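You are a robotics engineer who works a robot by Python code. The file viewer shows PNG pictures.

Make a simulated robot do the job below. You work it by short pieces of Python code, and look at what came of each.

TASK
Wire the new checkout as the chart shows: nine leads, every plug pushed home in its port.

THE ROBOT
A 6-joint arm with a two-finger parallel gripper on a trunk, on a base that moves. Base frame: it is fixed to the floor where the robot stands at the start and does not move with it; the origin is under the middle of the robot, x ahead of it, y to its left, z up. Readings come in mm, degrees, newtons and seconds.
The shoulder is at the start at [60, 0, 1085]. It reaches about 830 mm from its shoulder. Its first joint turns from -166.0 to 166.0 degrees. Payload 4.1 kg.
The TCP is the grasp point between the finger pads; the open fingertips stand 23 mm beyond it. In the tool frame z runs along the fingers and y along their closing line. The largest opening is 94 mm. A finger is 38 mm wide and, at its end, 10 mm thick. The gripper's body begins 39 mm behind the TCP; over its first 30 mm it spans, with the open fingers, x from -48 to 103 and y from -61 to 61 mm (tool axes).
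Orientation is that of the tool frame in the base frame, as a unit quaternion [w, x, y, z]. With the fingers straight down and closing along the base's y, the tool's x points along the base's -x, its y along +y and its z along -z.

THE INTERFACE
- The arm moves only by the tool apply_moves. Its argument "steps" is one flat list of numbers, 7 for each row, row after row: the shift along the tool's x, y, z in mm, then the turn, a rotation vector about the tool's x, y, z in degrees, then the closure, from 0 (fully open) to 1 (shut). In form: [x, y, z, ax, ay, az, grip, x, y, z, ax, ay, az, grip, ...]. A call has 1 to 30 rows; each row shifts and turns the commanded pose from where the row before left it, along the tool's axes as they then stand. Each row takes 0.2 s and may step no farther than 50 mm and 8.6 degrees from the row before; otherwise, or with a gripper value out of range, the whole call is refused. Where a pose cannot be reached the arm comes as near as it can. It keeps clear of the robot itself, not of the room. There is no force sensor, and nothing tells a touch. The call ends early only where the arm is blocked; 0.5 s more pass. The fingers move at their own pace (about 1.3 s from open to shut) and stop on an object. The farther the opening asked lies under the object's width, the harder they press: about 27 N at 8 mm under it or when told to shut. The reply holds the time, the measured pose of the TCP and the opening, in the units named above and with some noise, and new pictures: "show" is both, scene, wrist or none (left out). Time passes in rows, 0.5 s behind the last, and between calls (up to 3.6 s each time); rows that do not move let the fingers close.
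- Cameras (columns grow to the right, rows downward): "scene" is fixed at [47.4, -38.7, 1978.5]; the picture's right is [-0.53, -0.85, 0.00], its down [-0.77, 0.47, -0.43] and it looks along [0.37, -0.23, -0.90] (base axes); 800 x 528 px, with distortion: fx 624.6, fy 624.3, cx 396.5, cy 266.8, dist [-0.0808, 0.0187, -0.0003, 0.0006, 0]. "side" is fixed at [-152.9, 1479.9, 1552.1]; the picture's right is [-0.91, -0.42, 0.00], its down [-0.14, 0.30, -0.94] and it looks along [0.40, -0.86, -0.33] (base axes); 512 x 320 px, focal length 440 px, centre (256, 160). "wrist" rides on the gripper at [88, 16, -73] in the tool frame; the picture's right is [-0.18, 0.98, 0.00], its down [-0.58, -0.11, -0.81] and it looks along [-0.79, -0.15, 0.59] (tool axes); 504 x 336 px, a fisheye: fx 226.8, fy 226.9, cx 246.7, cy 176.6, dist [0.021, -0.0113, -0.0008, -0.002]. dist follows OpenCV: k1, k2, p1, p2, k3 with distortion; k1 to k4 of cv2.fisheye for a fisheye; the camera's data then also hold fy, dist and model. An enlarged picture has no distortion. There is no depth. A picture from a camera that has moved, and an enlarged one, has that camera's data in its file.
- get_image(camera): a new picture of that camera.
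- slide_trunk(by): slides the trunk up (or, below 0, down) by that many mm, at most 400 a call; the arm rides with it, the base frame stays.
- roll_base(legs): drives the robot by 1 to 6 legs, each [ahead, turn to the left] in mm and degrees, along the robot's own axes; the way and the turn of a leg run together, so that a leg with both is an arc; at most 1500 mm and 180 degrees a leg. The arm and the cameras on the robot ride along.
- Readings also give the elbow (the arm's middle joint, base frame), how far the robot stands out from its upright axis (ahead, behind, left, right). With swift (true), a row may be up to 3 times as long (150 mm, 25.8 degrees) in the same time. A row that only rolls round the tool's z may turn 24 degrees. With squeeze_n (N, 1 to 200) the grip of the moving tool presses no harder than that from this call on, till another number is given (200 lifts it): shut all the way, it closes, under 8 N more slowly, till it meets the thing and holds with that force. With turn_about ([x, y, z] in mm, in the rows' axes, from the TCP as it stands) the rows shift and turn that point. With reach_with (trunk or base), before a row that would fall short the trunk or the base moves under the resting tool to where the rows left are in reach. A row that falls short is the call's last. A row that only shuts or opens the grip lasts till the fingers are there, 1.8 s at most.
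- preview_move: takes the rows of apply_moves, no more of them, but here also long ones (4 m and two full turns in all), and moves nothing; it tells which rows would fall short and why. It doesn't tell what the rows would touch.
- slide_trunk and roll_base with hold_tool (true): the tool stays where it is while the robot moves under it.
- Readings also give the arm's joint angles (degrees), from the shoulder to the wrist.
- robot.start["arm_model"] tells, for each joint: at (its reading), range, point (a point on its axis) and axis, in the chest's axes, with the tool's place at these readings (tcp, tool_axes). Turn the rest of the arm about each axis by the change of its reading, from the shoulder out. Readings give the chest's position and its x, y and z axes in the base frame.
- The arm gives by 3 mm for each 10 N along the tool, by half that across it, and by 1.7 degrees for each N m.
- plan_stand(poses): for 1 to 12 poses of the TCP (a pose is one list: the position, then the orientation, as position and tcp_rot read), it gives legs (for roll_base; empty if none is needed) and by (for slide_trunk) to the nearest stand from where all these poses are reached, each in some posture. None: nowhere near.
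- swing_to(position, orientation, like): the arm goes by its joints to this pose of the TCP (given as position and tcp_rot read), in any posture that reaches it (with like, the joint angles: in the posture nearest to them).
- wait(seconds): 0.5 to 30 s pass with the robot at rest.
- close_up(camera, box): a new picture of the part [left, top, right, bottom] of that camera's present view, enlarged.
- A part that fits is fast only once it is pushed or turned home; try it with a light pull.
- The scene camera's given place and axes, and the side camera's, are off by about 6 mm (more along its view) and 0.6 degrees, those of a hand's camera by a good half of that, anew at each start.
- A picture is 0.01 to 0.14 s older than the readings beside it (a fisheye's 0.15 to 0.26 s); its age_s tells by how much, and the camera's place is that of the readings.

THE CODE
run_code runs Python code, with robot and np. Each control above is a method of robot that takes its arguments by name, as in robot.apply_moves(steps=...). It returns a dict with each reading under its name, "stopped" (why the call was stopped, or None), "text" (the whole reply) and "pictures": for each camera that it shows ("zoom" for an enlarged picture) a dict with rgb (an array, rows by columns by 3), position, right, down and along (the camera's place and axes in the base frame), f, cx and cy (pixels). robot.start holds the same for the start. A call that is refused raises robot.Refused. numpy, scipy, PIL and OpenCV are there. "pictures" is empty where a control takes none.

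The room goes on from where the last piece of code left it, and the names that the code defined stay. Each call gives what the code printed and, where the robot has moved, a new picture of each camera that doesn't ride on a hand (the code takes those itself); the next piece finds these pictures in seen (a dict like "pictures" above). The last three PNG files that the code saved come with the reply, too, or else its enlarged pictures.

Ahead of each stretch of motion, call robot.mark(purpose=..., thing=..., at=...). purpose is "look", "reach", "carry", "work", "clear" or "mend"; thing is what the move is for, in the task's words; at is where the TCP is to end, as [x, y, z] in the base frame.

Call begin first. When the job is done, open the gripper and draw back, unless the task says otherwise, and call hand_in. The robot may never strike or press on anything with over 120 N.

Request:
begin()

```text
The code runs in /workdir/runs/start0.
time: 0.0
position: [294.4, 288.4, 1130.8]
tcp_rot: [-0.001, 0.0, 1.0, 0.0]
finger_gap: 94.0
joint angles: [-50.9, 1.5, 0.0, 109.4, 0.0, 69.1, 50.9]
elbow: [86.3, 34.3, 1395.2]
trunk travel left (down, up): [-515.0, 75.0]
robot x, y, heading: [-1.3, -0.3, -0.2]
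stands out: [347.0, 255.0, 350.0, 268.0]
chest position: [0.8, 1.0, 1084.0]
chest axes: [[1.0, 0.0, 0.0], [0.0, 1.0, -0.0001], [0.0, 0.0001, 1.0]]
at 0 s; pictures: scene, side
```

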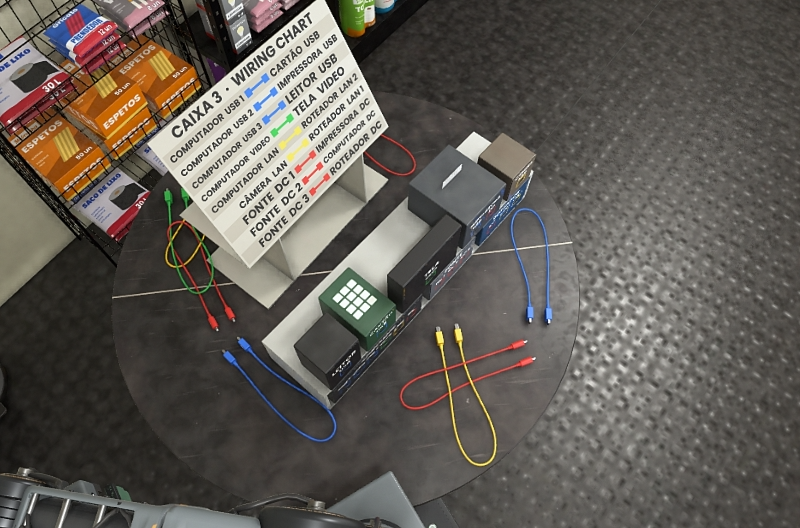

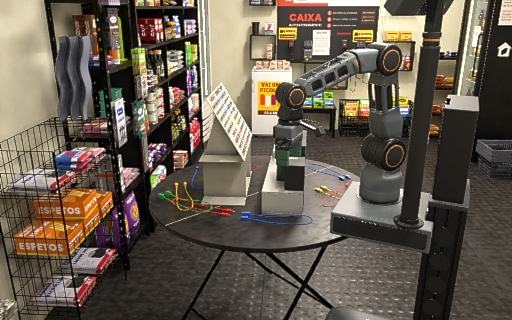

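```python
import json
print(robot.start.keys())
for k,v in robot.start.items():
    if k not in('pictures',): print(k, v)
for k,p in robot.start['pictures'].items():
    print(k,{a:b for a,b in p.items() if a!='rgb'})
from PIL import Image
def save(rgb,name): Image.fromarray(np.asarray(rgb).astype(np.uint8)).save(name)
r=robot.close_up(camera='scene',box=[140,0,400,270]); print(r['text'])
print({a:b for a,b in r['pictures']['zoom'].items() if a!='rgb'}, r['pictures']['zoom']['rgb'].shape)
save(r['pictures']['zoom']['rgb'],'a.png')
r=robot.close_up(camera='scene',box=[290,250,470,420]); save(r['pictures']['zoom']['rgb'],'b.png')
r=robot.close_up(camera='scene',box=[400,120,560,300]); save(r['pictures']['zoom']['rgb'],'c.png')
```

```text
dict_keys(['stopped', 'text', 'time', 'position', 'tcp_rot', 'finger_gap', 'joint angles', 'elbow', 'trunk travel left (down, up)', 'robot x, y, heading', 'stands out', 'chest position', 'chest axes', 'pictures', 'arm_model'])
stopped None
text time: 0.0
position: [294.4, 288.4, 1130.8]
tcp_rot: [-0.001, 0.0, 1.0, 0.0]
finger_gap: 94.0
joint angles: [-50.9, 1.5, 0.0, 109.4, 0.0, 69.1, 50.9]
elbow: [86.3, 34.3, 1395.2]
trunk travel left (down, up): [-515.0, 75.0]
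robot x, y, heading: [-1.3, -0.3, -0.2]
stands out: [347.0, 255.0, 350.0, 268.0]
chest position: [0.8, 1.0, 1084.0]
chest axes: [[1.0, 0.0, 0.0], [0.0, 1.0, -0.0001], [0.0, 0.0001, 1.0]]
time 0.0
position [294.4, 288.4, 1130.8]
tcp_rot [-0.001, 0.0, 1.0, 0.0]
finger_gap 94.0
joint angles [-50.9, 1.5, 0.0, 109.4, 0.0, 69.1, 50.9]
elbow [86.3, 34.3, 1395.2]
trunk travel left (down, up) [-515.0, 75.0]
robot x, y, heading [-1.3, -0.3, -0.2]
stands out [347.0, 255.0, 350.0, 268.0]
chest position [0.8, 1.0, 1084.0]
chest axes [[1.0, 0.0, 0.0], [0.0, 1.0, -0.0001], [0.0, 0.0001, 1.0]]
arm_model {'at': [-50.91, 1.51, 0.0, 109.38, 0.02, 69.1, 50.89], 'range': [[-164.0, 164.0], [-84.0, 118.0], [0.0, 0.0], [2.0, 147.0], [-164.0, 164.0], [-115.0, 115.0], [-172.0, 172.0]], 'point': [[60.0, -0.1, -160.8], [60.0, -0.1, 0.1], [61.6, 1.8, 93.7], [88.1, 34.4, 311.2], [159.7, 122.5, 306.6], [294.7, 288.6, 224.9], [294.7, 288.6, 154.9]], 'axis': [[0.0, 0.0001, -1.0], [-0.7761, 0.6306, 0.0001], [0.0, 0.0, 0.0], [-0.7761, 0.6306, 0.0001], [0.5891, 0.7251, -0.3566], [-0.776, 0.6307, 0.0004], [-0.0002, 0.0004, -1.0]], 'slides': [False, False, False, False, False, False, False], 'tcp': [294.6, 288.7, 47.9], 'tool_axes': [[-1.0, -0.0001, 0.0002], [-0.0001, 1.0, 0.0004], [-0.0002, 0.0004, -1.0]]}
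scene {'position': array([  47.4,  -38.7, 1978.5]), 'right': array([-0.5273, -0.8497,  0.    ]), 'down': array([-0.7655,  0.475 , -0.4339]), 'along': array([ 0.3687, -0.2288, -0.9009]), 'f': 624.6, 'cx': 396.5, 'cy': 266.8, 'fy': 624.3, 'dist': array([-0.0808,  0.0187, -0.0003,  0.0006,  0.    ]), 'model': 'radial', 'age_s': 0.083}
wrist {'position': array([ 206. ,  305.6, 1205.4]), 'right': array([1.837e-01, 9.830e-01, 1.000e-04]), 'down': array([ 0.5816, -0.1088,  0.8061]), 'along': array([ 0.7925, -0.148 , -0.5917]), 'f': 226.8, 'cx': 246.7, 'cy': 176.6, 'fy': 226.9, 'dist': array([ 0.021 , -0.0113, -0.0008, -0.002 ]), 'model': 'fisheye', 'age_s': 0.198}
side {'position': array([-152.9, 1479.9, 1552.1]), 'right': array([-0.9074, -0.4203,  0.    ]), 'down': array([-0.1374,  0.2967, -0.945 ]), 'along': array([ 0.3972, -0.8575, -0.327 ]), 'f': 439.6, 'cx': 256.0, 'cy': 160.0, 'age_s': 0.069}
1.89 times; it has an f, cx and cy of its own
{'position': array([  47.4,  -38.7, 1978.5]), 'right': array([-0.5273, -0.8497,  0.    ]), 'down': array([-0.7655,  0.475 , -0.4339]), 'along': array([ 0.3687, -0.2288, -0.9009]), 'f': 1180.3, 'cx': 646.0, 'cy': 518.5, 'age_s': 0.083} (525, 800, 3)
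at 0 s; pictures: a.png, b.png, c.png
```

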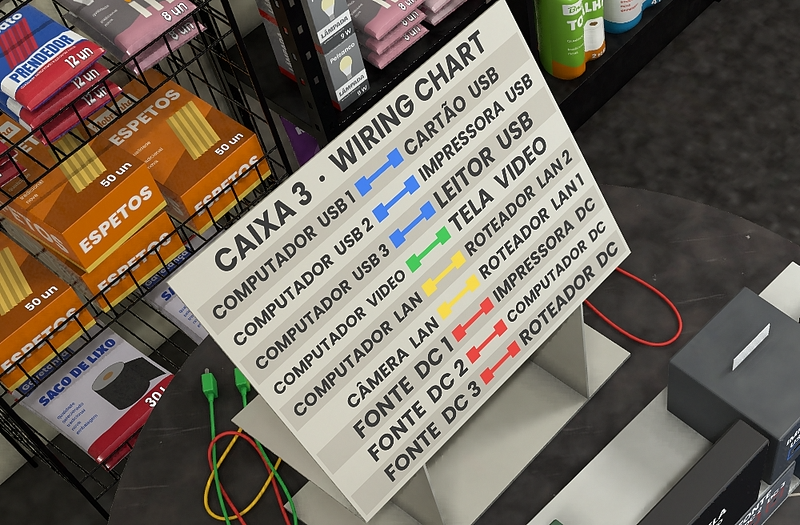

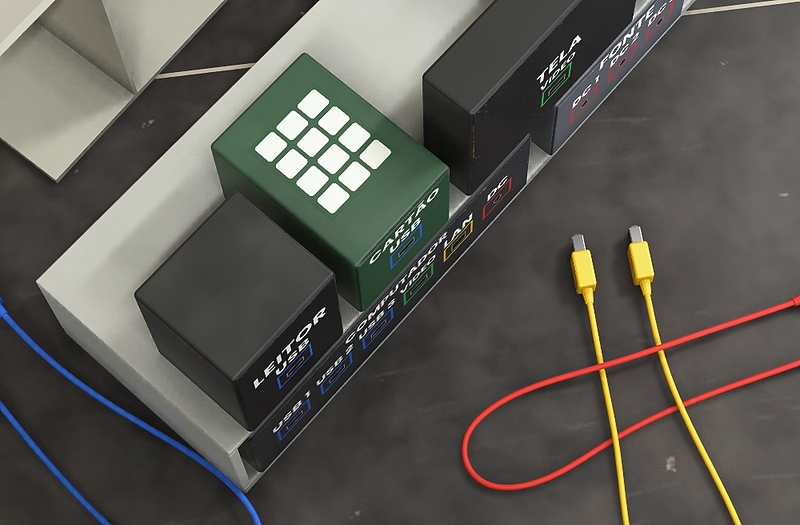

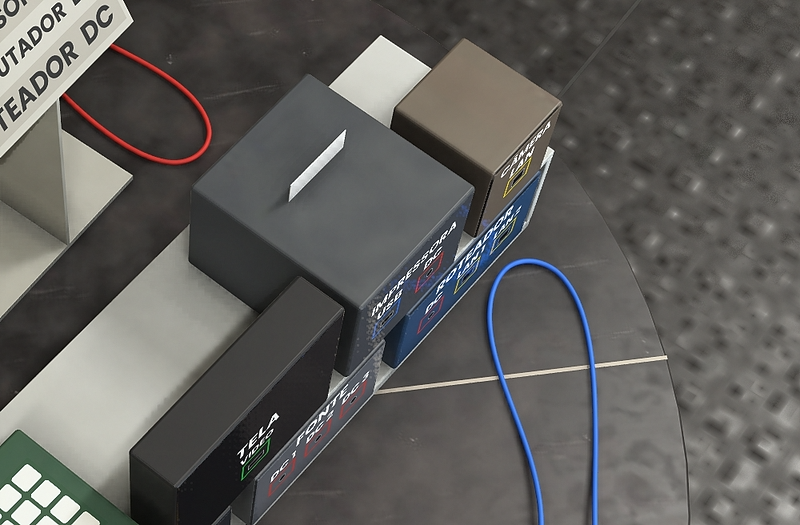

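```python
r=robot.get_image(camera='wrist'); p=r['pictures']['wrist']; save(np.array(Image.fromarray(p['rgb']).resize((1008,672),Image.LANCZOS)),'a.png')
r=robot.close_up(camera='side',box=[140,130,370,260]); save(r['pictures']['zoom']['rgb'],'b.png')
r=robot.close_up(camera='scene',box=[130,170,280,350]); save(r['pictures']['zoom']['rgb'],'c.png')
```

```text
at 0 s; pictures: a.png, b.png, c.png
```

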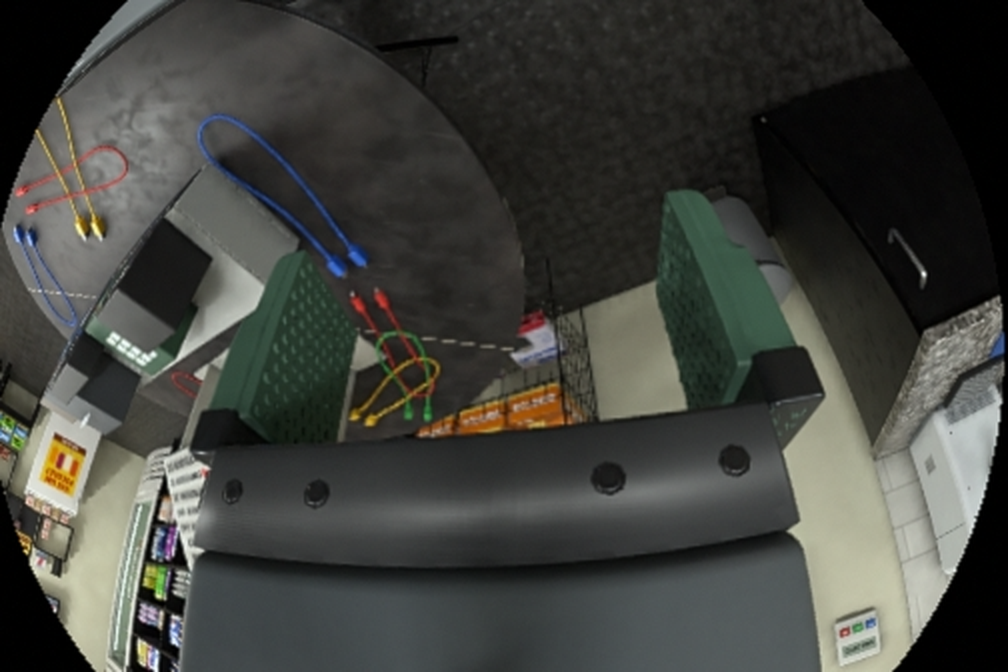

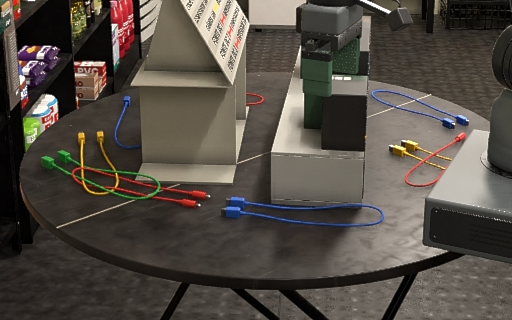

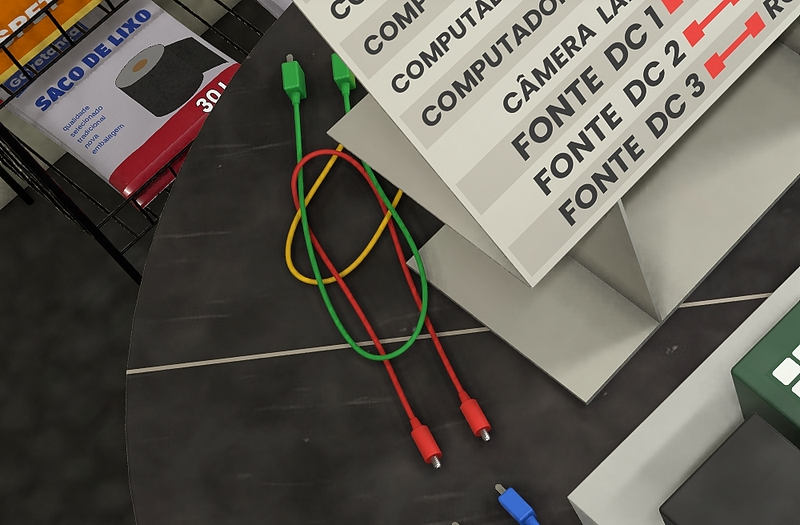

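```python
import cv2
from scipy.spatial.transform import Rotation as Rot
from scipy.optimize import least_squares
np.set_printoptions(precision=2,suppress=True,linewidth=160)
def camR(p): return np.array([p['right'],p['down'],p['along']],float)
def ray(p,u,v):
    fx=p['f']; fy=p.get('fy',fx)
    K=np.array([[fx,0,p['cx']],[0,fy,p['cy']],[0,0,1.]])
    pt=np.array([[[u,v]]],float)
    m=p.get('model')
    if m=='fisheye':
        xd=(u-p['cx'])/fx; yd=(v-p['cy'])/fy; td=np.hypot(xd,yd); k=p['dist']; t=td
        for i in range(20):
            t=t-(t*(1+k[0]*t**2+k[1]*t**4+k[2]*t**6+k[3]*t**8)-td)/(1+3*k[0]*t**2+5*k[1]*t**4+7*k[2]*t**6+9*k[3]*t**8)
        d=np.array([np.sin(t)*xd/max(td,1e-9),np.sin(t)*yd/max(td,1e-9),np.cos(t)])
    elif m=='radial':
        x=cv2.undistortPoints(pt,K,np.array(p['dist']))[0,0]; d=np.array([x[0],x[1],1])
    else:
        d=np.array([(u-p['cx'])/fx,(v-p['cy'])/fy,1])
    d=camR(p).T@d
    return np.array(p['position'],float),d/np.linalg.norm(d)
def proj(p,X):
    X=np.atleast_2d(np.array(X,float)); c=(X-p['position'])@camR(p).T
    fx=p['f']; fy=p.get('fy',fx); m=p.get('model')
    if m=='fisheye':
        r=np.hypot(c[:,0],c[:,1]); t=np.arctan2(r,c[:,2]); k=p['dist']
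        td=t*(1+k[0]*t**2+k[1]*t**4+k[2]*t**6+k[3]*t**8)
        x=c[:,0]/np.maximum(r,1e-9)*td; y=c[:,1]/np.maximum(r,1e-9)*td
    else:
        x=c[:,0]/c[:,2]; y=c[:,1]/c[:,2]
        if m=='radial':
            k1,k2,p1,p2,k3=p['dist']; r2=x*x+y*y; f=1+k1*r2+k2*r2**2+k3*r2**3
            x,y=x*f+2*p1*x*y+p2*(r2+2*x*x), y*f+p1*(r2+2*y*y)+2*p2*x*y
    return np.stack([fx*x+p['cx'],fy*y+p['cy']],1)
def hit(p,u,v,z):
    o,d=ray(p,u,v); return o+d*(z-o[2])/d[2]
def tri(obs):
    A=np.zeros((3,3));b=np.zeros(3);rs=[]
    for p,u,v in obs:
        o,d=ray(p,u,v); M=np.eye(3)-np.outer(d,d); A+=M;b+=M@o; rs.append((o,M))
    X=np.linalg.solve(A,b)
    return X,[round(float(np.linalg.norm(M@(X-o))),1) for o,M in rs]
def zoom(cam,box,name=None):
    r=robot.close_up(camera=cam,box=[float(b) for b in box]); p=r['pictures']['zoom']
    if name: save(p['rgb'],name)
    return p
S0=robot.start['pictures']['scene']; D0=robot.start['pictures']['side']; W0=robot.start['pictures']['wrist']
z1=zoom('scene',[190,290,323,378],'a.png')
z2=zoom('side',[200,180,286,234],'b.png')
z3=zoom('side',[290,155,376,209],'c.png')
```

```text
at 0 s; pictures: a.png, b.png, c.png
```

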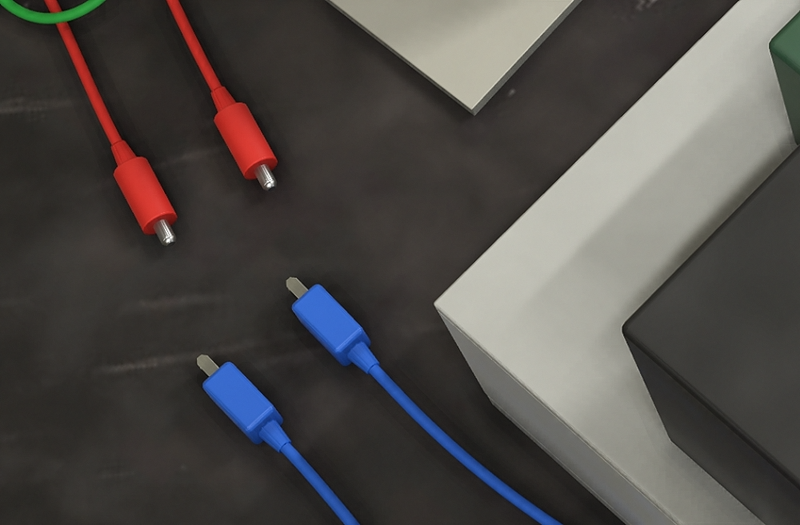

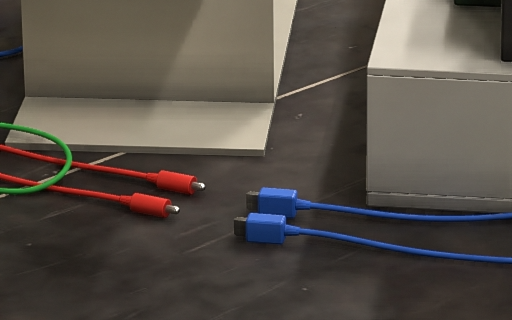

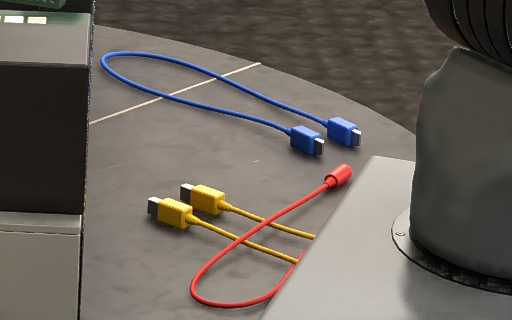

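```python
for n,a,b in [('redtip1',(168,238),(176,209)),('redtip2',(269,183),(201,186)),('blue1',(240,401),(266,228)),('blue2',(330,323),(278,202)),('rack corner top',(436,303),(367,69)),('stand corner',(474,110),(265,151))]:
    print(n,tri([(z1,*a),(z2,*b)]))
z4=zoom('scene',[400,300,560,405],'a.png')
z5=zoom('scene',[310,310,443,410],'b.png')
z6=zoom('scene',[420,170,553,290],'c.png')
```

```text
redtip1 (array([627.39,  47.54, 747.91]), [2.9, 2.9])
redtip2 (array([627.95,   8.22, 747.89]), [3.4, 3.4])
blue1 (array([557.22,  51.03, 750.28]), [1.9, 1.9])
blue2 (array([566.74,  12.17, 750.4 ]), [2.3, 2.3])
rack corner top (array([515.19, -23.8 , 845.61]), [2.7, 2.7])
stand corner (array([615.05, -66.88, 745.91]), [3.1, 3.1])
at 0 s; pictures: a.png, b.png, c.png
```

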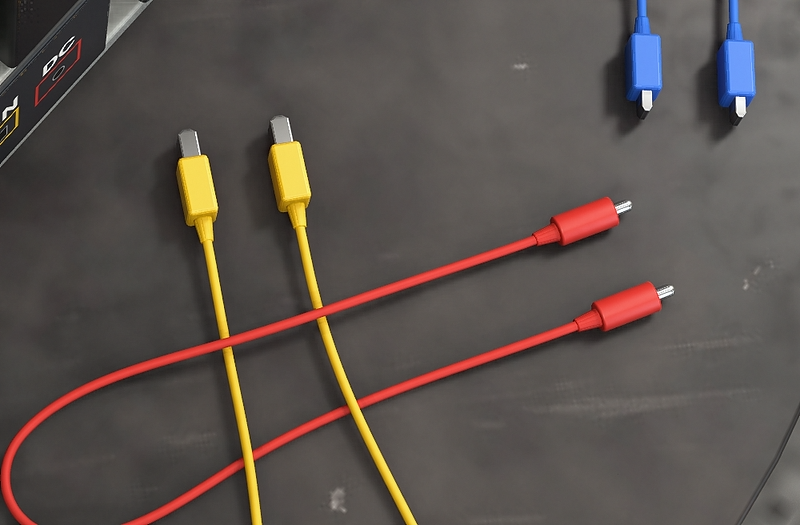

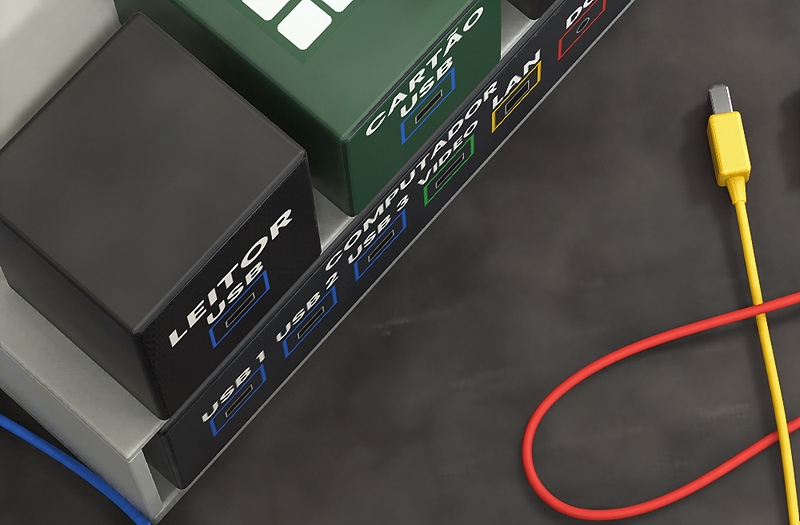

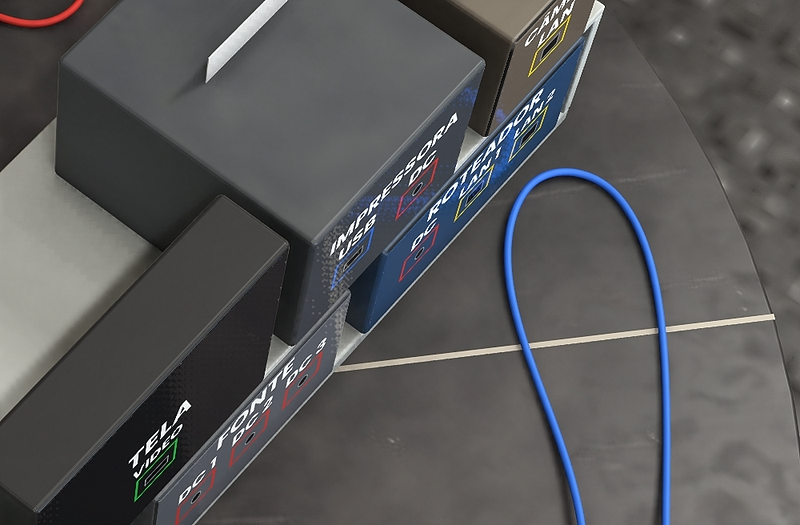

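```python
from PIL import ImageDraw
def ortho(p,z,x0,x1,y0,y1,s,name=None,grid=100):
    xs=np.arange(x1,x0,-1/s); ys=np.arange(y1,y0,-1/s)
    X,Y=np.meshgrid(xs,ys,indexing='ij')
    uv=proj(p,np.stack([X.ravel(),Y.ravel(),np.full(X.size,z)],1)).astype(np.float32)
    im=cv2.remap(p['rgb'],uv[:,0].reshape(X.shape),uv[:,1].reshape(X.shape),cv2.INTER_CUBIC)
    I=Image.fromarray(im); d=ImageDraw.Draw(I)
    if grid:
        for x in range(int(np.ceil(x0/grid))*grid,int(x1),grid):
            d.line([(0,(x1-x)*s),(12,(x1-x)*s)],fill=(255,255,0)); d.text((14,(x1-x)*s-5),str(x),fill=(255,255,0))
            for y in range(int(np.ceil(y0/grid))*grid,int(y1),grid):
                a,b=(y1-y)*s,(x1-x)*s; d.line([(a-3,b),(a+3,b)],fill=(0,255,255)); d.line([(a,b-3),(a,b+3)],fill=(0,255,255))
        for y in range(int(np.ceil(y0/grid))*grid,int(y1),grid):
            d.text(((y1-y)*s-10,2),str(y),fill=(255,255,0))
    if name: I.save(name)
    return np.array(I)
ortho(S0,745,-100,1150,-950,350,0.8,'a.png')
z7=zoom('side',[145,160,231,214],'b.png')
z8=zoom('side',[180,75,330,220],'c.png')
```

```text
at 0 s; pictures: a.png, b.png, c.png
```

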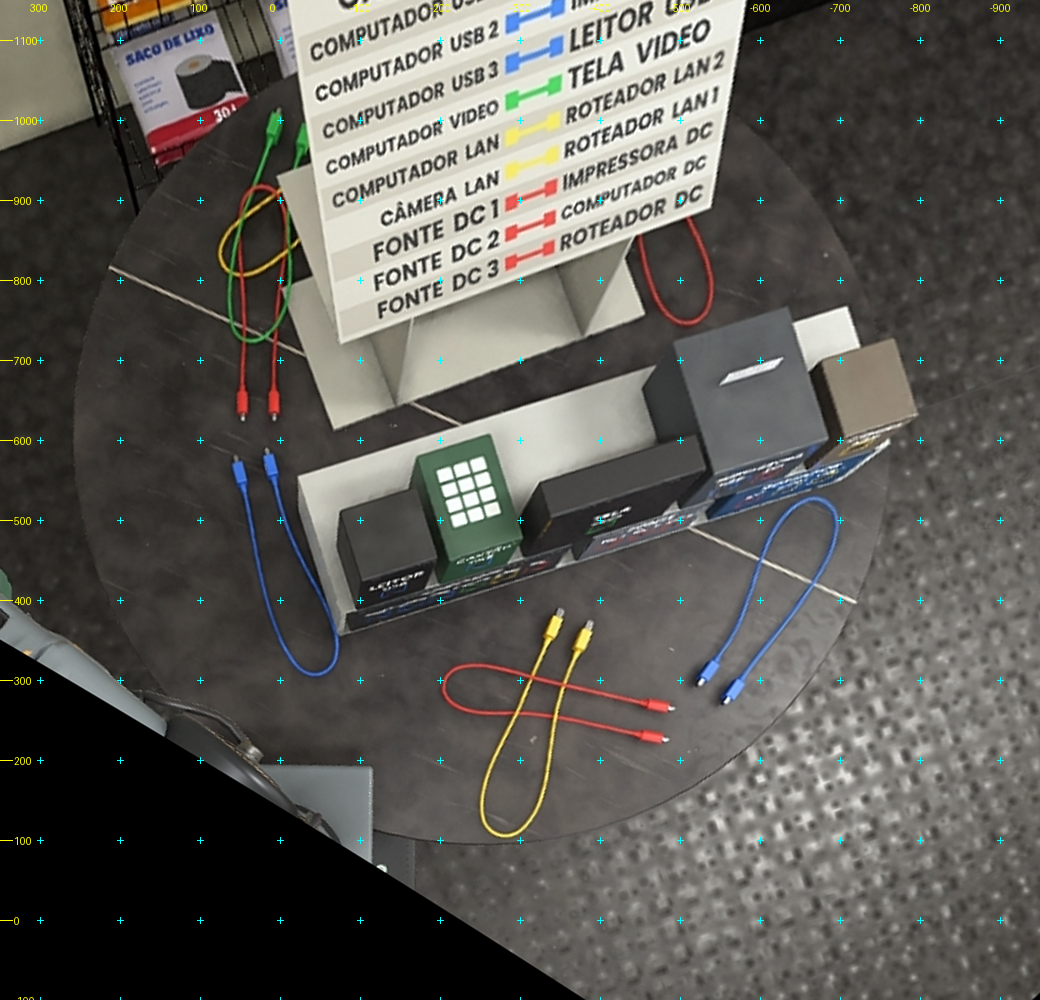

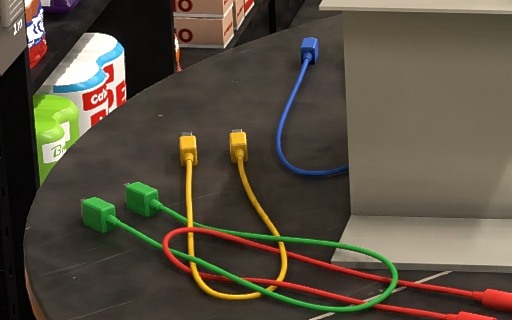

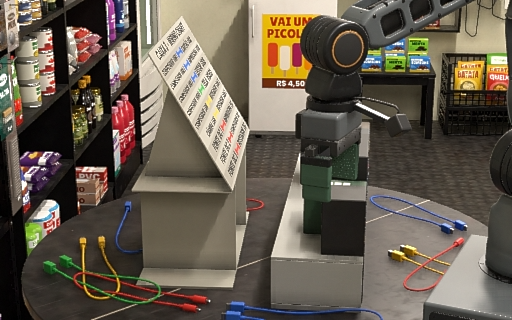

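```python
print(hit(z5,157,522,742), hit(z6,567,110,742))
za=zoom('scene',[310,310,443,410]); zb=zoom('scene',[380,230,513,330]); zc=zoom('scene',[430,160,563,260])
A=hit(z5,157,522,742); B=hit(z6,567,110,742)
es=(B-A); es[2]=0; L=np.linalg.norm(es); es/=L; en=np.array([-es[1],es[0],0]); print(es,en,L,np.degrees(np.arctan2(en[1],en[0])))
def facemap(p,O,es,s0,s1,z0,z1_,sc):
    ss=np.arange(s0,s1,1/sc); zs=np.arange(z1_,z0,-1/sc)
    Z,S=np.meshgrid(zs,ss,indexing='ij')
    P=O[None,:]*[1,1,0]+S.ravel()[:,None]*es+Z.ravel()[:,None]*np.array([0,0,1.])
    uv=proj(p,P).astype(np.float32)
    return cv2.remap(p['rgb'],uv[:,0].reshape(S.shape),uv[:,1].reshape(S.shape),cv2.INTER_CUBIC)
save(facemap(za,A,es,-10,300,730,960,3.5),'a.png')
save(facemap(zb,A,es,240,550,730,1000,3.5),'b.png')
save(facemap(zc,A,es,430,740,730,1000,3.5),'c.png')
```

```text
[355.25 -74.1  742.  ] [ 553.51 -706.01  742.  ]
[ 0.3  -0.95  0.  ] [0.95 0.3  0.  ] 662.2804489931387 17.41924896346328
at 0 s; pictures: a.png, b.png, c.png
```

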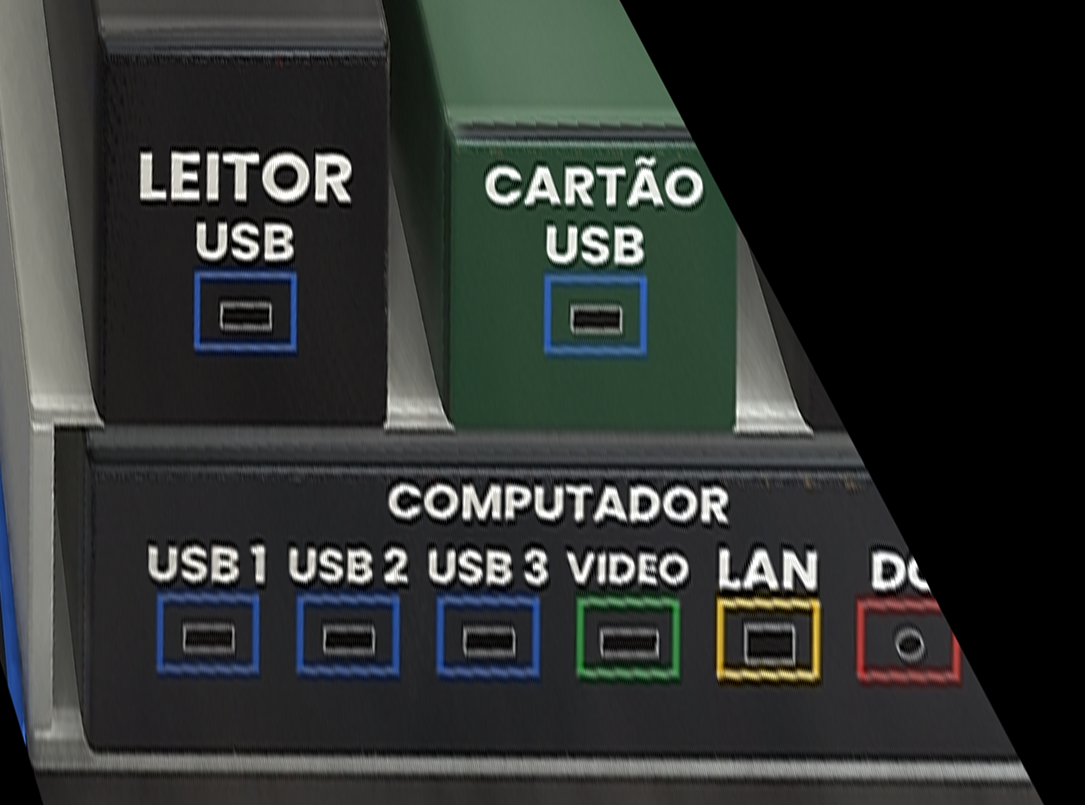

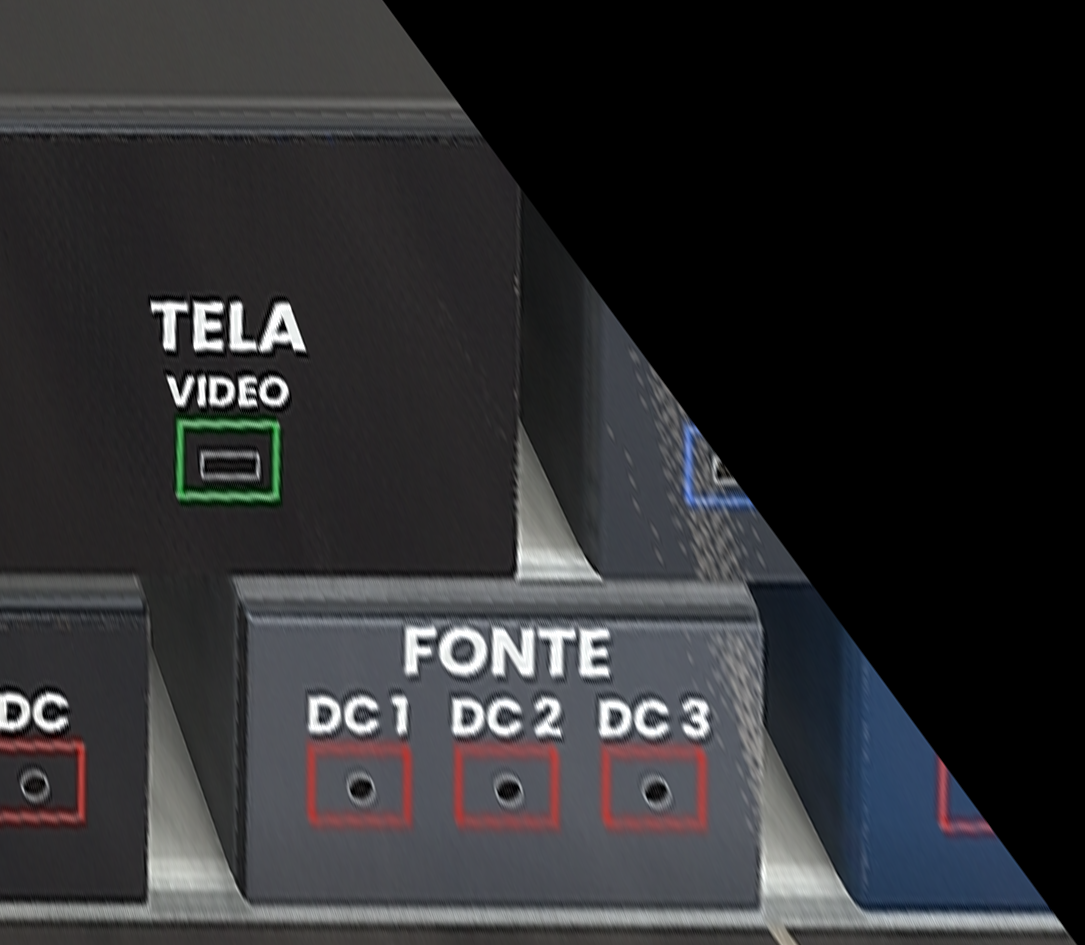

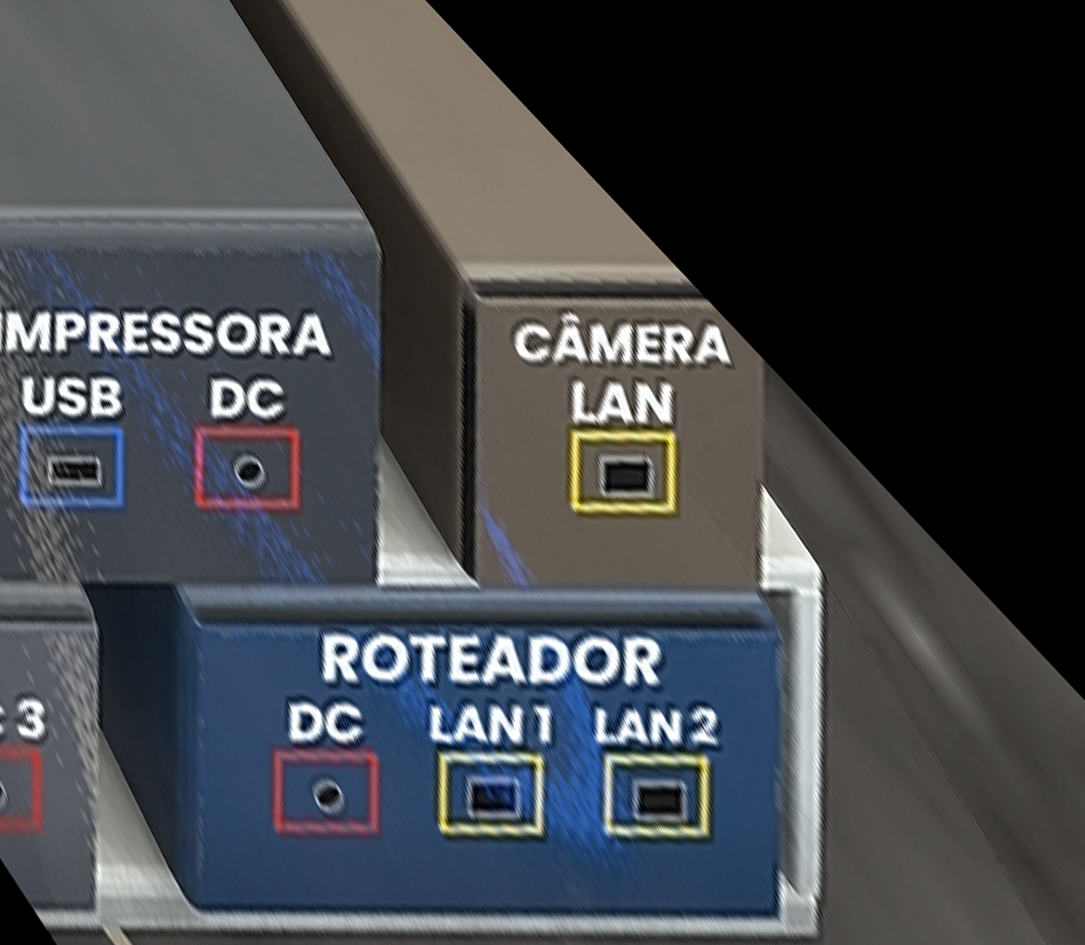

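```python
zs=zoom('side',[255,110,341,190],'a.png')
zw=zoom('wrist',[290,80,440,230],'b.png')
zw2=zoom('wrist',[60,100,210,240],'c.png')
```

```text
at 0 s; pictures: a.png, b.png, c.png
```

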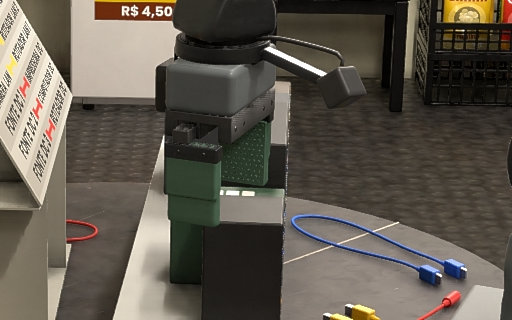

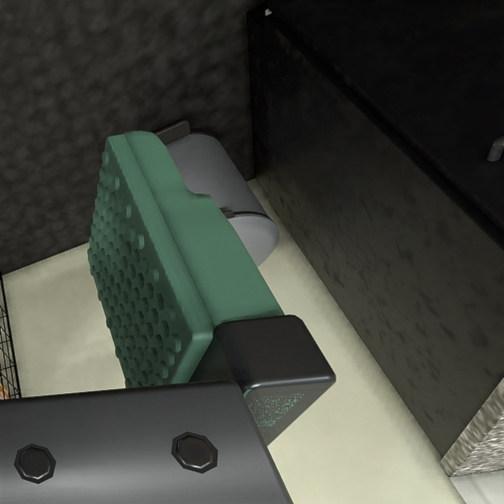

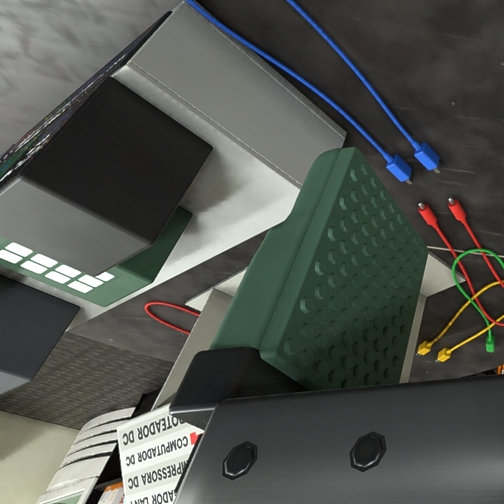

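```python
def q2R(q): return Rot.from_quat([q[1],q[2],q[3],q[0]]).as_matrix()
def R2q(R):
    q=Rot.from_matrix(R).as_quat(); return [q[3],q[0],q[1],q[2]]
P0=np.array(robot.start['position']); R0=q2R(robot.start['tcp_rot'])
def up(p,k):
    q=dict(p); q['rgb']=np.array(Image.fromarray(p['rgb']).resize((int(p['rgb'].shape[1]*k),int(p['rgb'].shape[0]*k)),Image.LANCZOS))
    q['f']=p['f']*k; q['cx']=(p['cx']+.5)*k-.5; q['cy']=(p['cy']+.5)*k-.5
    if 'fy' in p: q['fy']=p['fy']*k
    return q
def boxpts(x0,x1,y0,y1,z0,z1):
    c=[(x,y,z) for x in(x0,x1) for y in(y0,y1) for z in(z0,z1)]
    e=[(0,1),(2,3),(4,5),(6,7),(0,2),(1,3),(4,6),(5,7),(0,4),(1,5),(2,6),(3,7)]
    return [(np.array(c[a],float),np.array(c[b],float)) for a,b in e]
def drawsegs(I,p,segs,P=np.zeros(3),R=np.eye(3),col=(255,0,255)):
    d=ImageDraw.Draw(I)
    for a,b in segs:
        pts=P+np.linspace(a,b,8)@R.T
        d.line([tuple(x) for x in proj(p,pts)],fill=col)
zs=up(zoom('side',[255,105,341,159]),2); I=Image.fromarray(zs['rgb'])
drawsegs(I,zs,boxpts(-19,19,47,57,-39,23),P0,R0); drawsegs(I,zs,boxpts(-48,103,-61,61,-69,-39),P0,R0,(0,255,255)); I.save('a.png')
zw=up(W0,2); I=Image.fromarray(zw['rgb'])
drawsegs(I,zw,boxpts(-19,19,47,57,-39,23),P0,R0);drawsegs(I,zw,boxpts(-19,19,-57,-47,-39,23),P0,R0); I.save('b.png')
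print(tri([(S0,391,471),(D0,346,185)]))
zs=up(zoom('side',[250,0,512,320]),2); save(zs['rgb'],'c.png')
```

```text
(array([ 183.34, -103.28,  901.26]), [11.4, 11.4])
at 0 s; pictures: a.png, b.png, c.png
```

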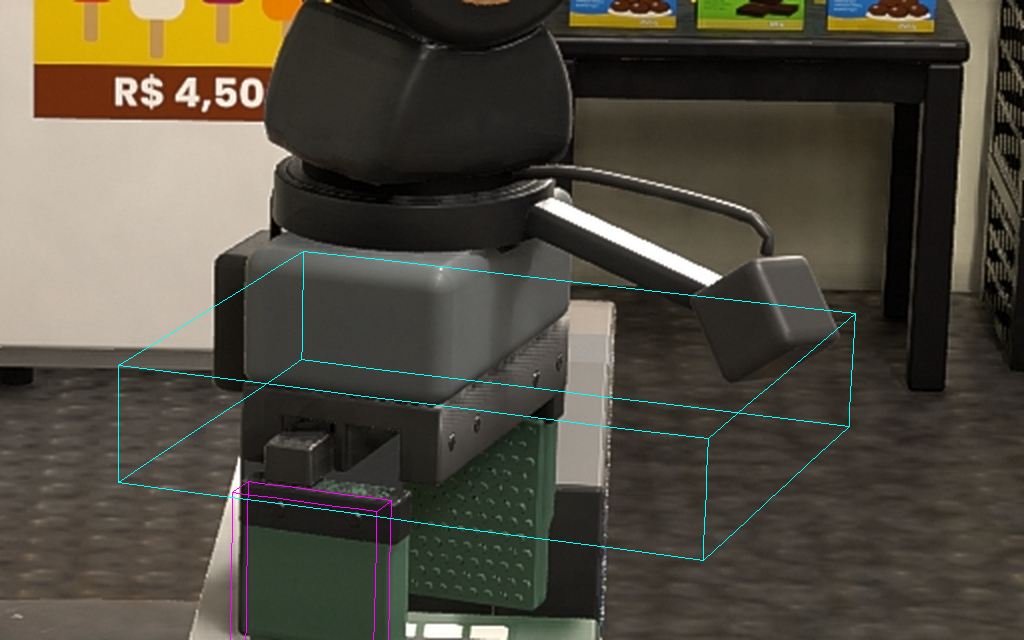

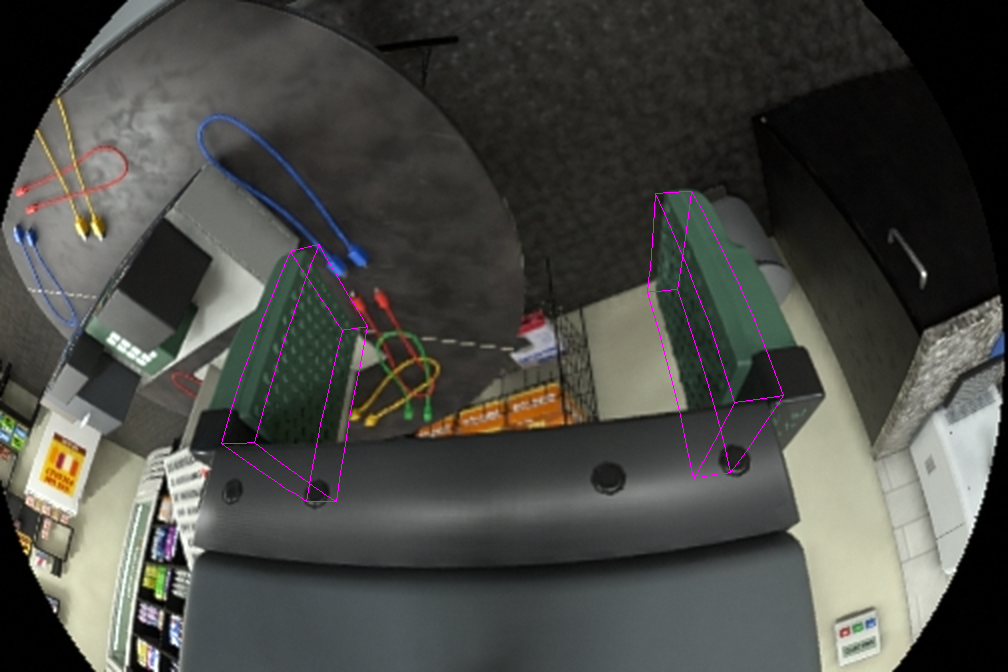

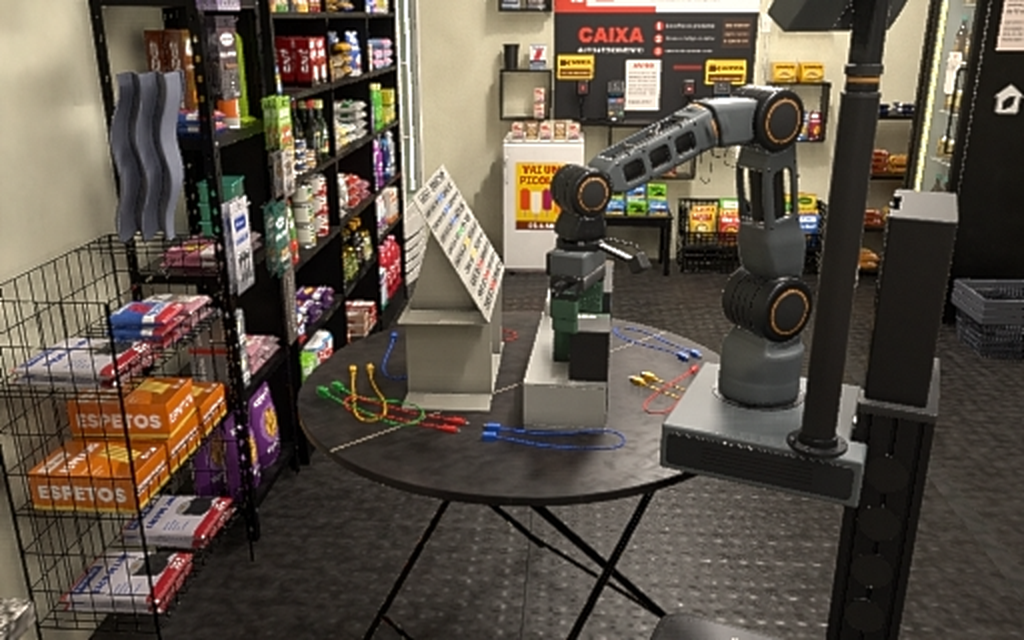

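```python
for n,uv in [('blueC plug',(310,48)),('blueC bend',(280,155)),('blueC hidden',(347,170)),('yB1',(188,148)),('yB2',(238,145)),('g1',(98,213)),('g2',(141,198)),('yB loop',(228,297))]:
    print(n,hit(z7,*uv,746))
pa=zoom('scene',[150,200,236,300]); ortho(pa,743,690,1010,-110,130,3.2,'a.png',50)
pb=zoom('scene',[390,305,550,475]); ortho(pb,743,80,420,-520,-180,3,'b.png',50)
pc=zoom('side',[160,183,200,209]); save(up(pc,2)['rgb'],'c.png')
```

```text
blueC plug [1055.35 -382.5   746.  ]
blueC bend [ 943.08 -158.05  746.  ]
blueC hidden [ 877.69 -153.99  746.  ]
yB1 [1019.03 -139.23  746.  ]
yB2 [ 985.74 -161.73  746.  ]
g1 [1006.35   -1.07  746.  ]
g2 [993.49 -38.76 746.  ]
yB loop [832.92  81.58 746.  ]
at 0 s; pictures: a.png, b.png, c.png
```

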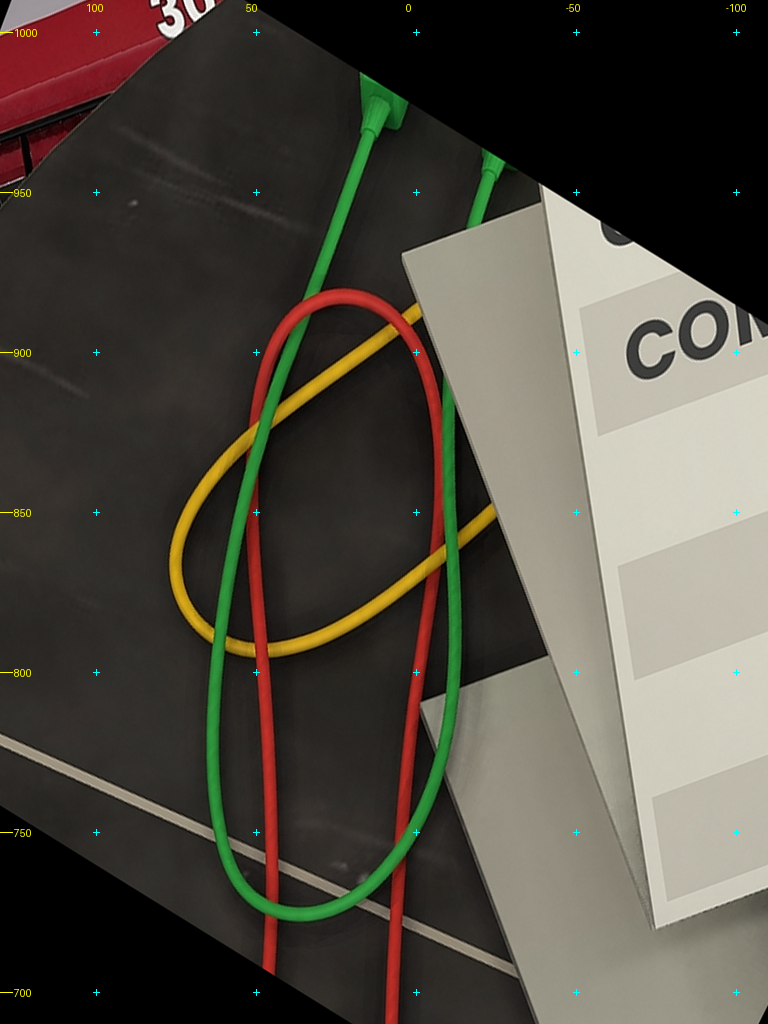

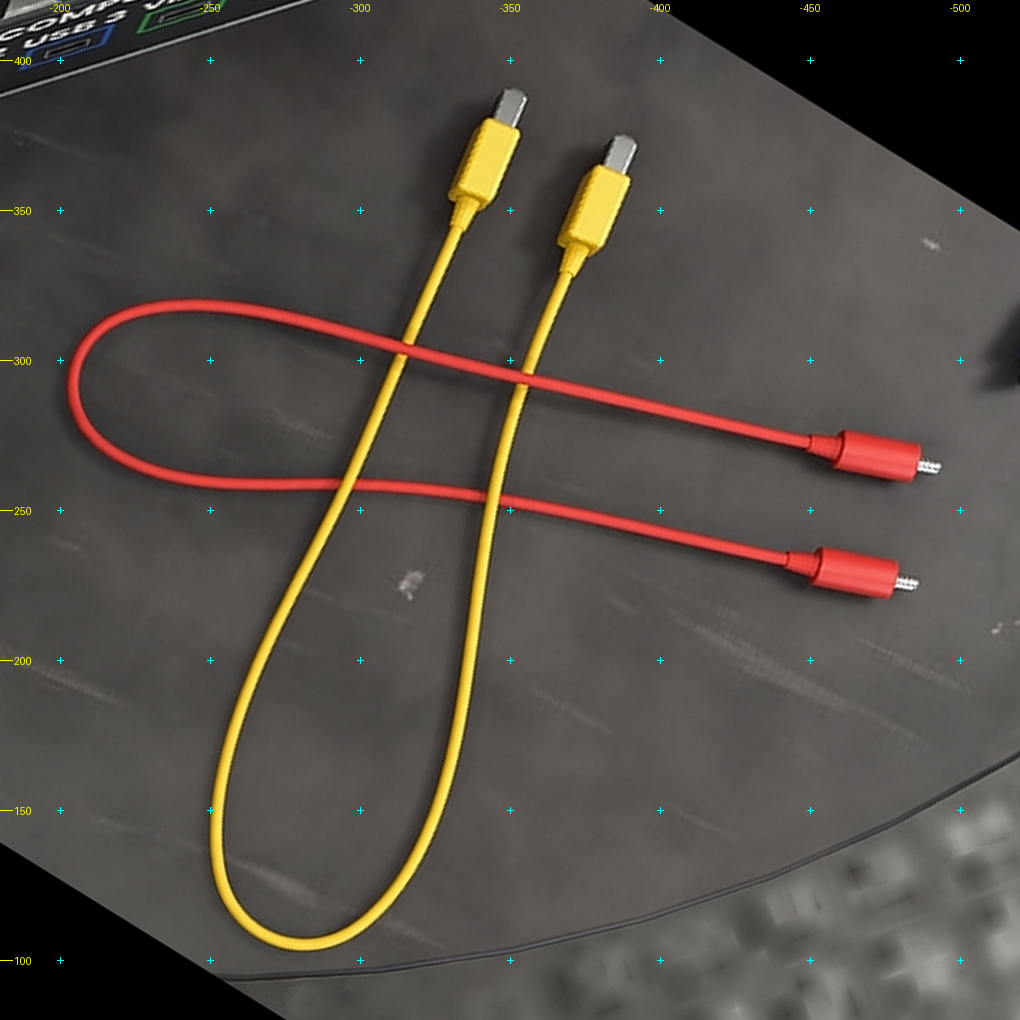

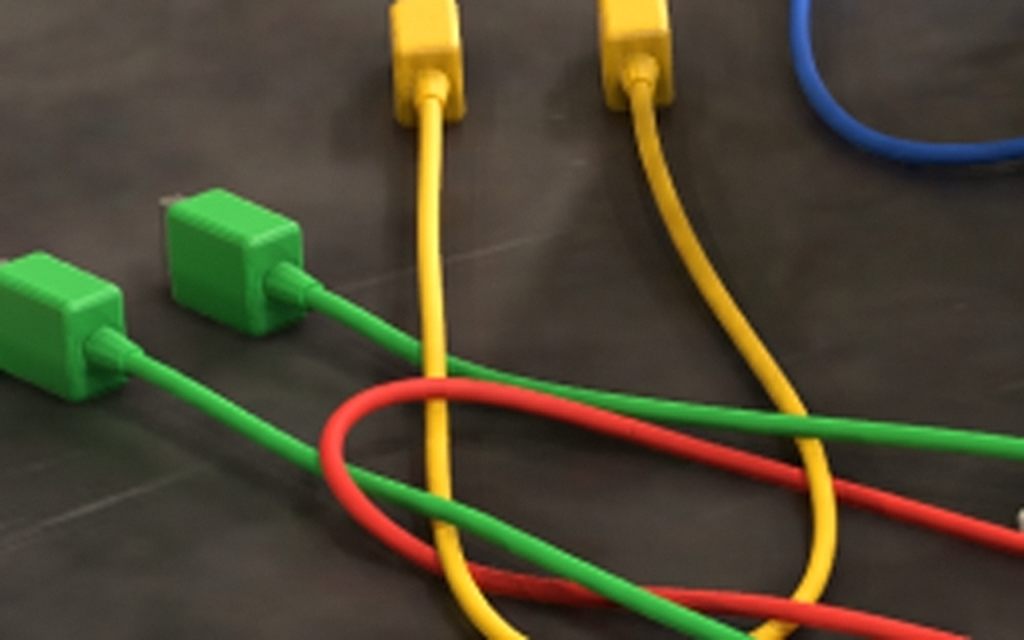

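```python
AM=robot.start['arm_model']; JI=[0,1,3,4,5,6]
Q0=np.array(AM['at'])[JI]; JP=np.array(AM['point'])[JI]; JA=np.array(AM['axis'])[JI]; JA/=np.linalg.norm(JA,axis=1)[:,None]
JR=np.array(AM['range'])[JI]; T0=np.array(AM['tcp']); TR0=np.array(AM['tool_axes']).T
u_,_,v_=np.linalg.svd(TR0); TR0=u_@v_
ST=dict(robot.start)
def chest(st=None):
    st=st or ST; return np.array(st['chest position']),np.array(st['chest axes']).T
def fk(q,ch=None,full=False):
    C,CR=ch or chest(); R=np.eye(3); t=np.zeros(3); pts=[]; axs=[]
    for i in range(6):
        pts.append(C+CR@(R@JP[i]+t)); axs.append(CR@R@JA[i])
        Ri=Rot.from_rotvec(JA[i]*np.radians(q[i]-Q0[i])).as_matrix()
        t=t+R@(JP[i]-Ri@JP[i]); R=R@Ri
    P=C+CR@(R@T0+t); Rt=CR@R@TR0
    return (P,Rt,np.array(pts),np.array(axs)) if full else (P,Rt)
def ik(P,R,q,ch=None,it=60):
    q=np.array(q,float)
    for i in range(it):
        p,r,pts,axs=fk(q,ch,True)
        e=np.r_[P-p,200*Rot.from_matrix(R@r.T).as_rotvec()]
        if np.linalg.norm(e)<0.02: break
        J=np.vstack([np.cross(axs,p-pts).T,200*axs.T])
        dq=J.T@np.linalg.solve(J@J.T+25*np.eye(6),e); m=np.abs(dq).max()
        q+=np.degrees(dq*min(1,0.4/m))
    return q,np.linalg.norm(e)
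def ikall(P,R,ch=None):
    C,CR=ch or chest(); w=CR.T@(P-177*R[:,2]-C)-[60,0,0]; a=-np.degrees(np.arctan2(w[1],w[0])); out=[]
    for j5,j6,j7 in[(60,50,0),(-60,50,0),(60,-50,120),(-60,-50,-120),(120,50,60),(-120,50,-60),(0,60,0)]:
        q,e=ik(P,R,[a,30,100,j5,j6,j7],ch)
        q=(q+180)%360-180
        if e<0.5 and q[2]>0 and not any(np.abs(q-o).max()<1 for o in out): out.append(q)
    return [(q,float(np.min(np.minimum(q-JR[:,0],JR[:,1]-q)))) for q in out]
def qnow(): return np.array(ST['joint angles'])[JI]
def RB(yaw,th=60,roll=0):
    # hand behind the plug, camera on top; th = tilt from vertical; roll about the plug's axis
    f=np.array([np.cos(np.radians(yaw)),np.sin(np.radians(yaw)),0]); u=np.array([0,0,1.]); s,c=np.sin(np.radians(th)),np.cos(np.radians(th))
    z=s*f-c*u; x=c*f+s*u; R=np.stack([x,np.cross(z,x),z],1)
    return Rot.from_rotvec(f*np.radians(roll)).as_matrix()@R
def dirv(yaw): return np.array([np.cos(np.radians(yaw)),np.sin(np.radians(yaw)),0])
PS=dict(USB1=(49.4,778),USB2=(89.4,778),USB3=(129.5,777),VIDEO=(169.5,777),LAN=(210,777),CDC=(250,776),DC1=(343,775),DC2=(385,775),DC3=(427,774),RDC=(523.4,773),LAN1=(570.5,773),LAN2=(618,772),
 LEITOR=(60,870),CARTAO=(160,869.4),TELA=(305.4,867.7),IUSB=(451,866),IDC=(501,866),CAMERA=(608.6,865))
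PORT={k:np.r_[A[:2]+es[:2]*s,z] for k,(s,z) in PS.items()}
print(fk(Q0))
for n,P,R in [('yA1',np.array([355,-338,769.]),RB(-22)),('yA2',np.array([340,-374,769.]),RB(-22)),('rA',np.array([270,-455,769.]),RB(-99)),('bA',np.array([545,48,769.]),RB(10))]+[(k,PORT[k]-30*en+[0,0,22],RB(17.4)) for k in('USB1','LAN','DC3','IUSB')]:
    print(n,P,[(np.round(q),round(m)) for q,m in ikall(P,R)])
ortho(S0,0,-400,2400,-2000,900,0.35,'a.png',200)
```

```text
(array([ 295.4 ,  289.7 , 1131.87]), array([[-1., -0., -0.],
       [-0.,  1.,  0.],
       [ 0.,  0., -1.]]))
yA1 [ 355. -338.  769.] [(array([ 62.,  63., 119., 141.,  61.,  -1.]), 23), (array([ 62.,  63., 119., -39., -61., 179.]), -7)]
yA2 [ 340. -374.  769.] [(array([ 67.,  63., 114., 134.,  58.,   2.]), 30), (array([  67.,   63.,  114.,  -46.,  -58., -178.]), -6)]
rA [ 270. -455.  769.] [(array([  53.,   65.,  107., -129.,   54.,   -8.]), 35), (array([ 53.,  65., 107.,  51., -54., 172.]), 0)]
bA [545.  48. 769.] [(array([ -4.,  63., 117., 173.,  59.,   0.]), -9), (array([  -4.,   63.,  117.,   -6.,  -59., -180.]), -8)]
USB1 [ 341.42 -130.21  800.  ] [(array([ 53.,  57., 139., 117.,  67., -17.]), 8), (array([ 53.,  57., 139., -63., -67., 163.]), 8)]
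LAN [ 389.49 -283.45  799.  ] [(array([ 61.,  59., 112.,  96.,  59.,  11.]), 35), (array([  61.,   59.,  112.,  -84.,  -59., -169.]), 3)]
DC3 [ 454.46 -490.5   796.  ] [(array([65., 84., 47., 71., 66., 55.]), 34), (array([  65.,   84.,   47., -109.,  -66., -125.]), 34)]
IUSB [ 461.64 -513.4   888.  ] [(array([66., 76., 47., 67., 69., 64.]), 42), (array([  66.,   76.,   47., -113.,  -69., -116.]), 42)]
at 0 s; pictures: a.png
```

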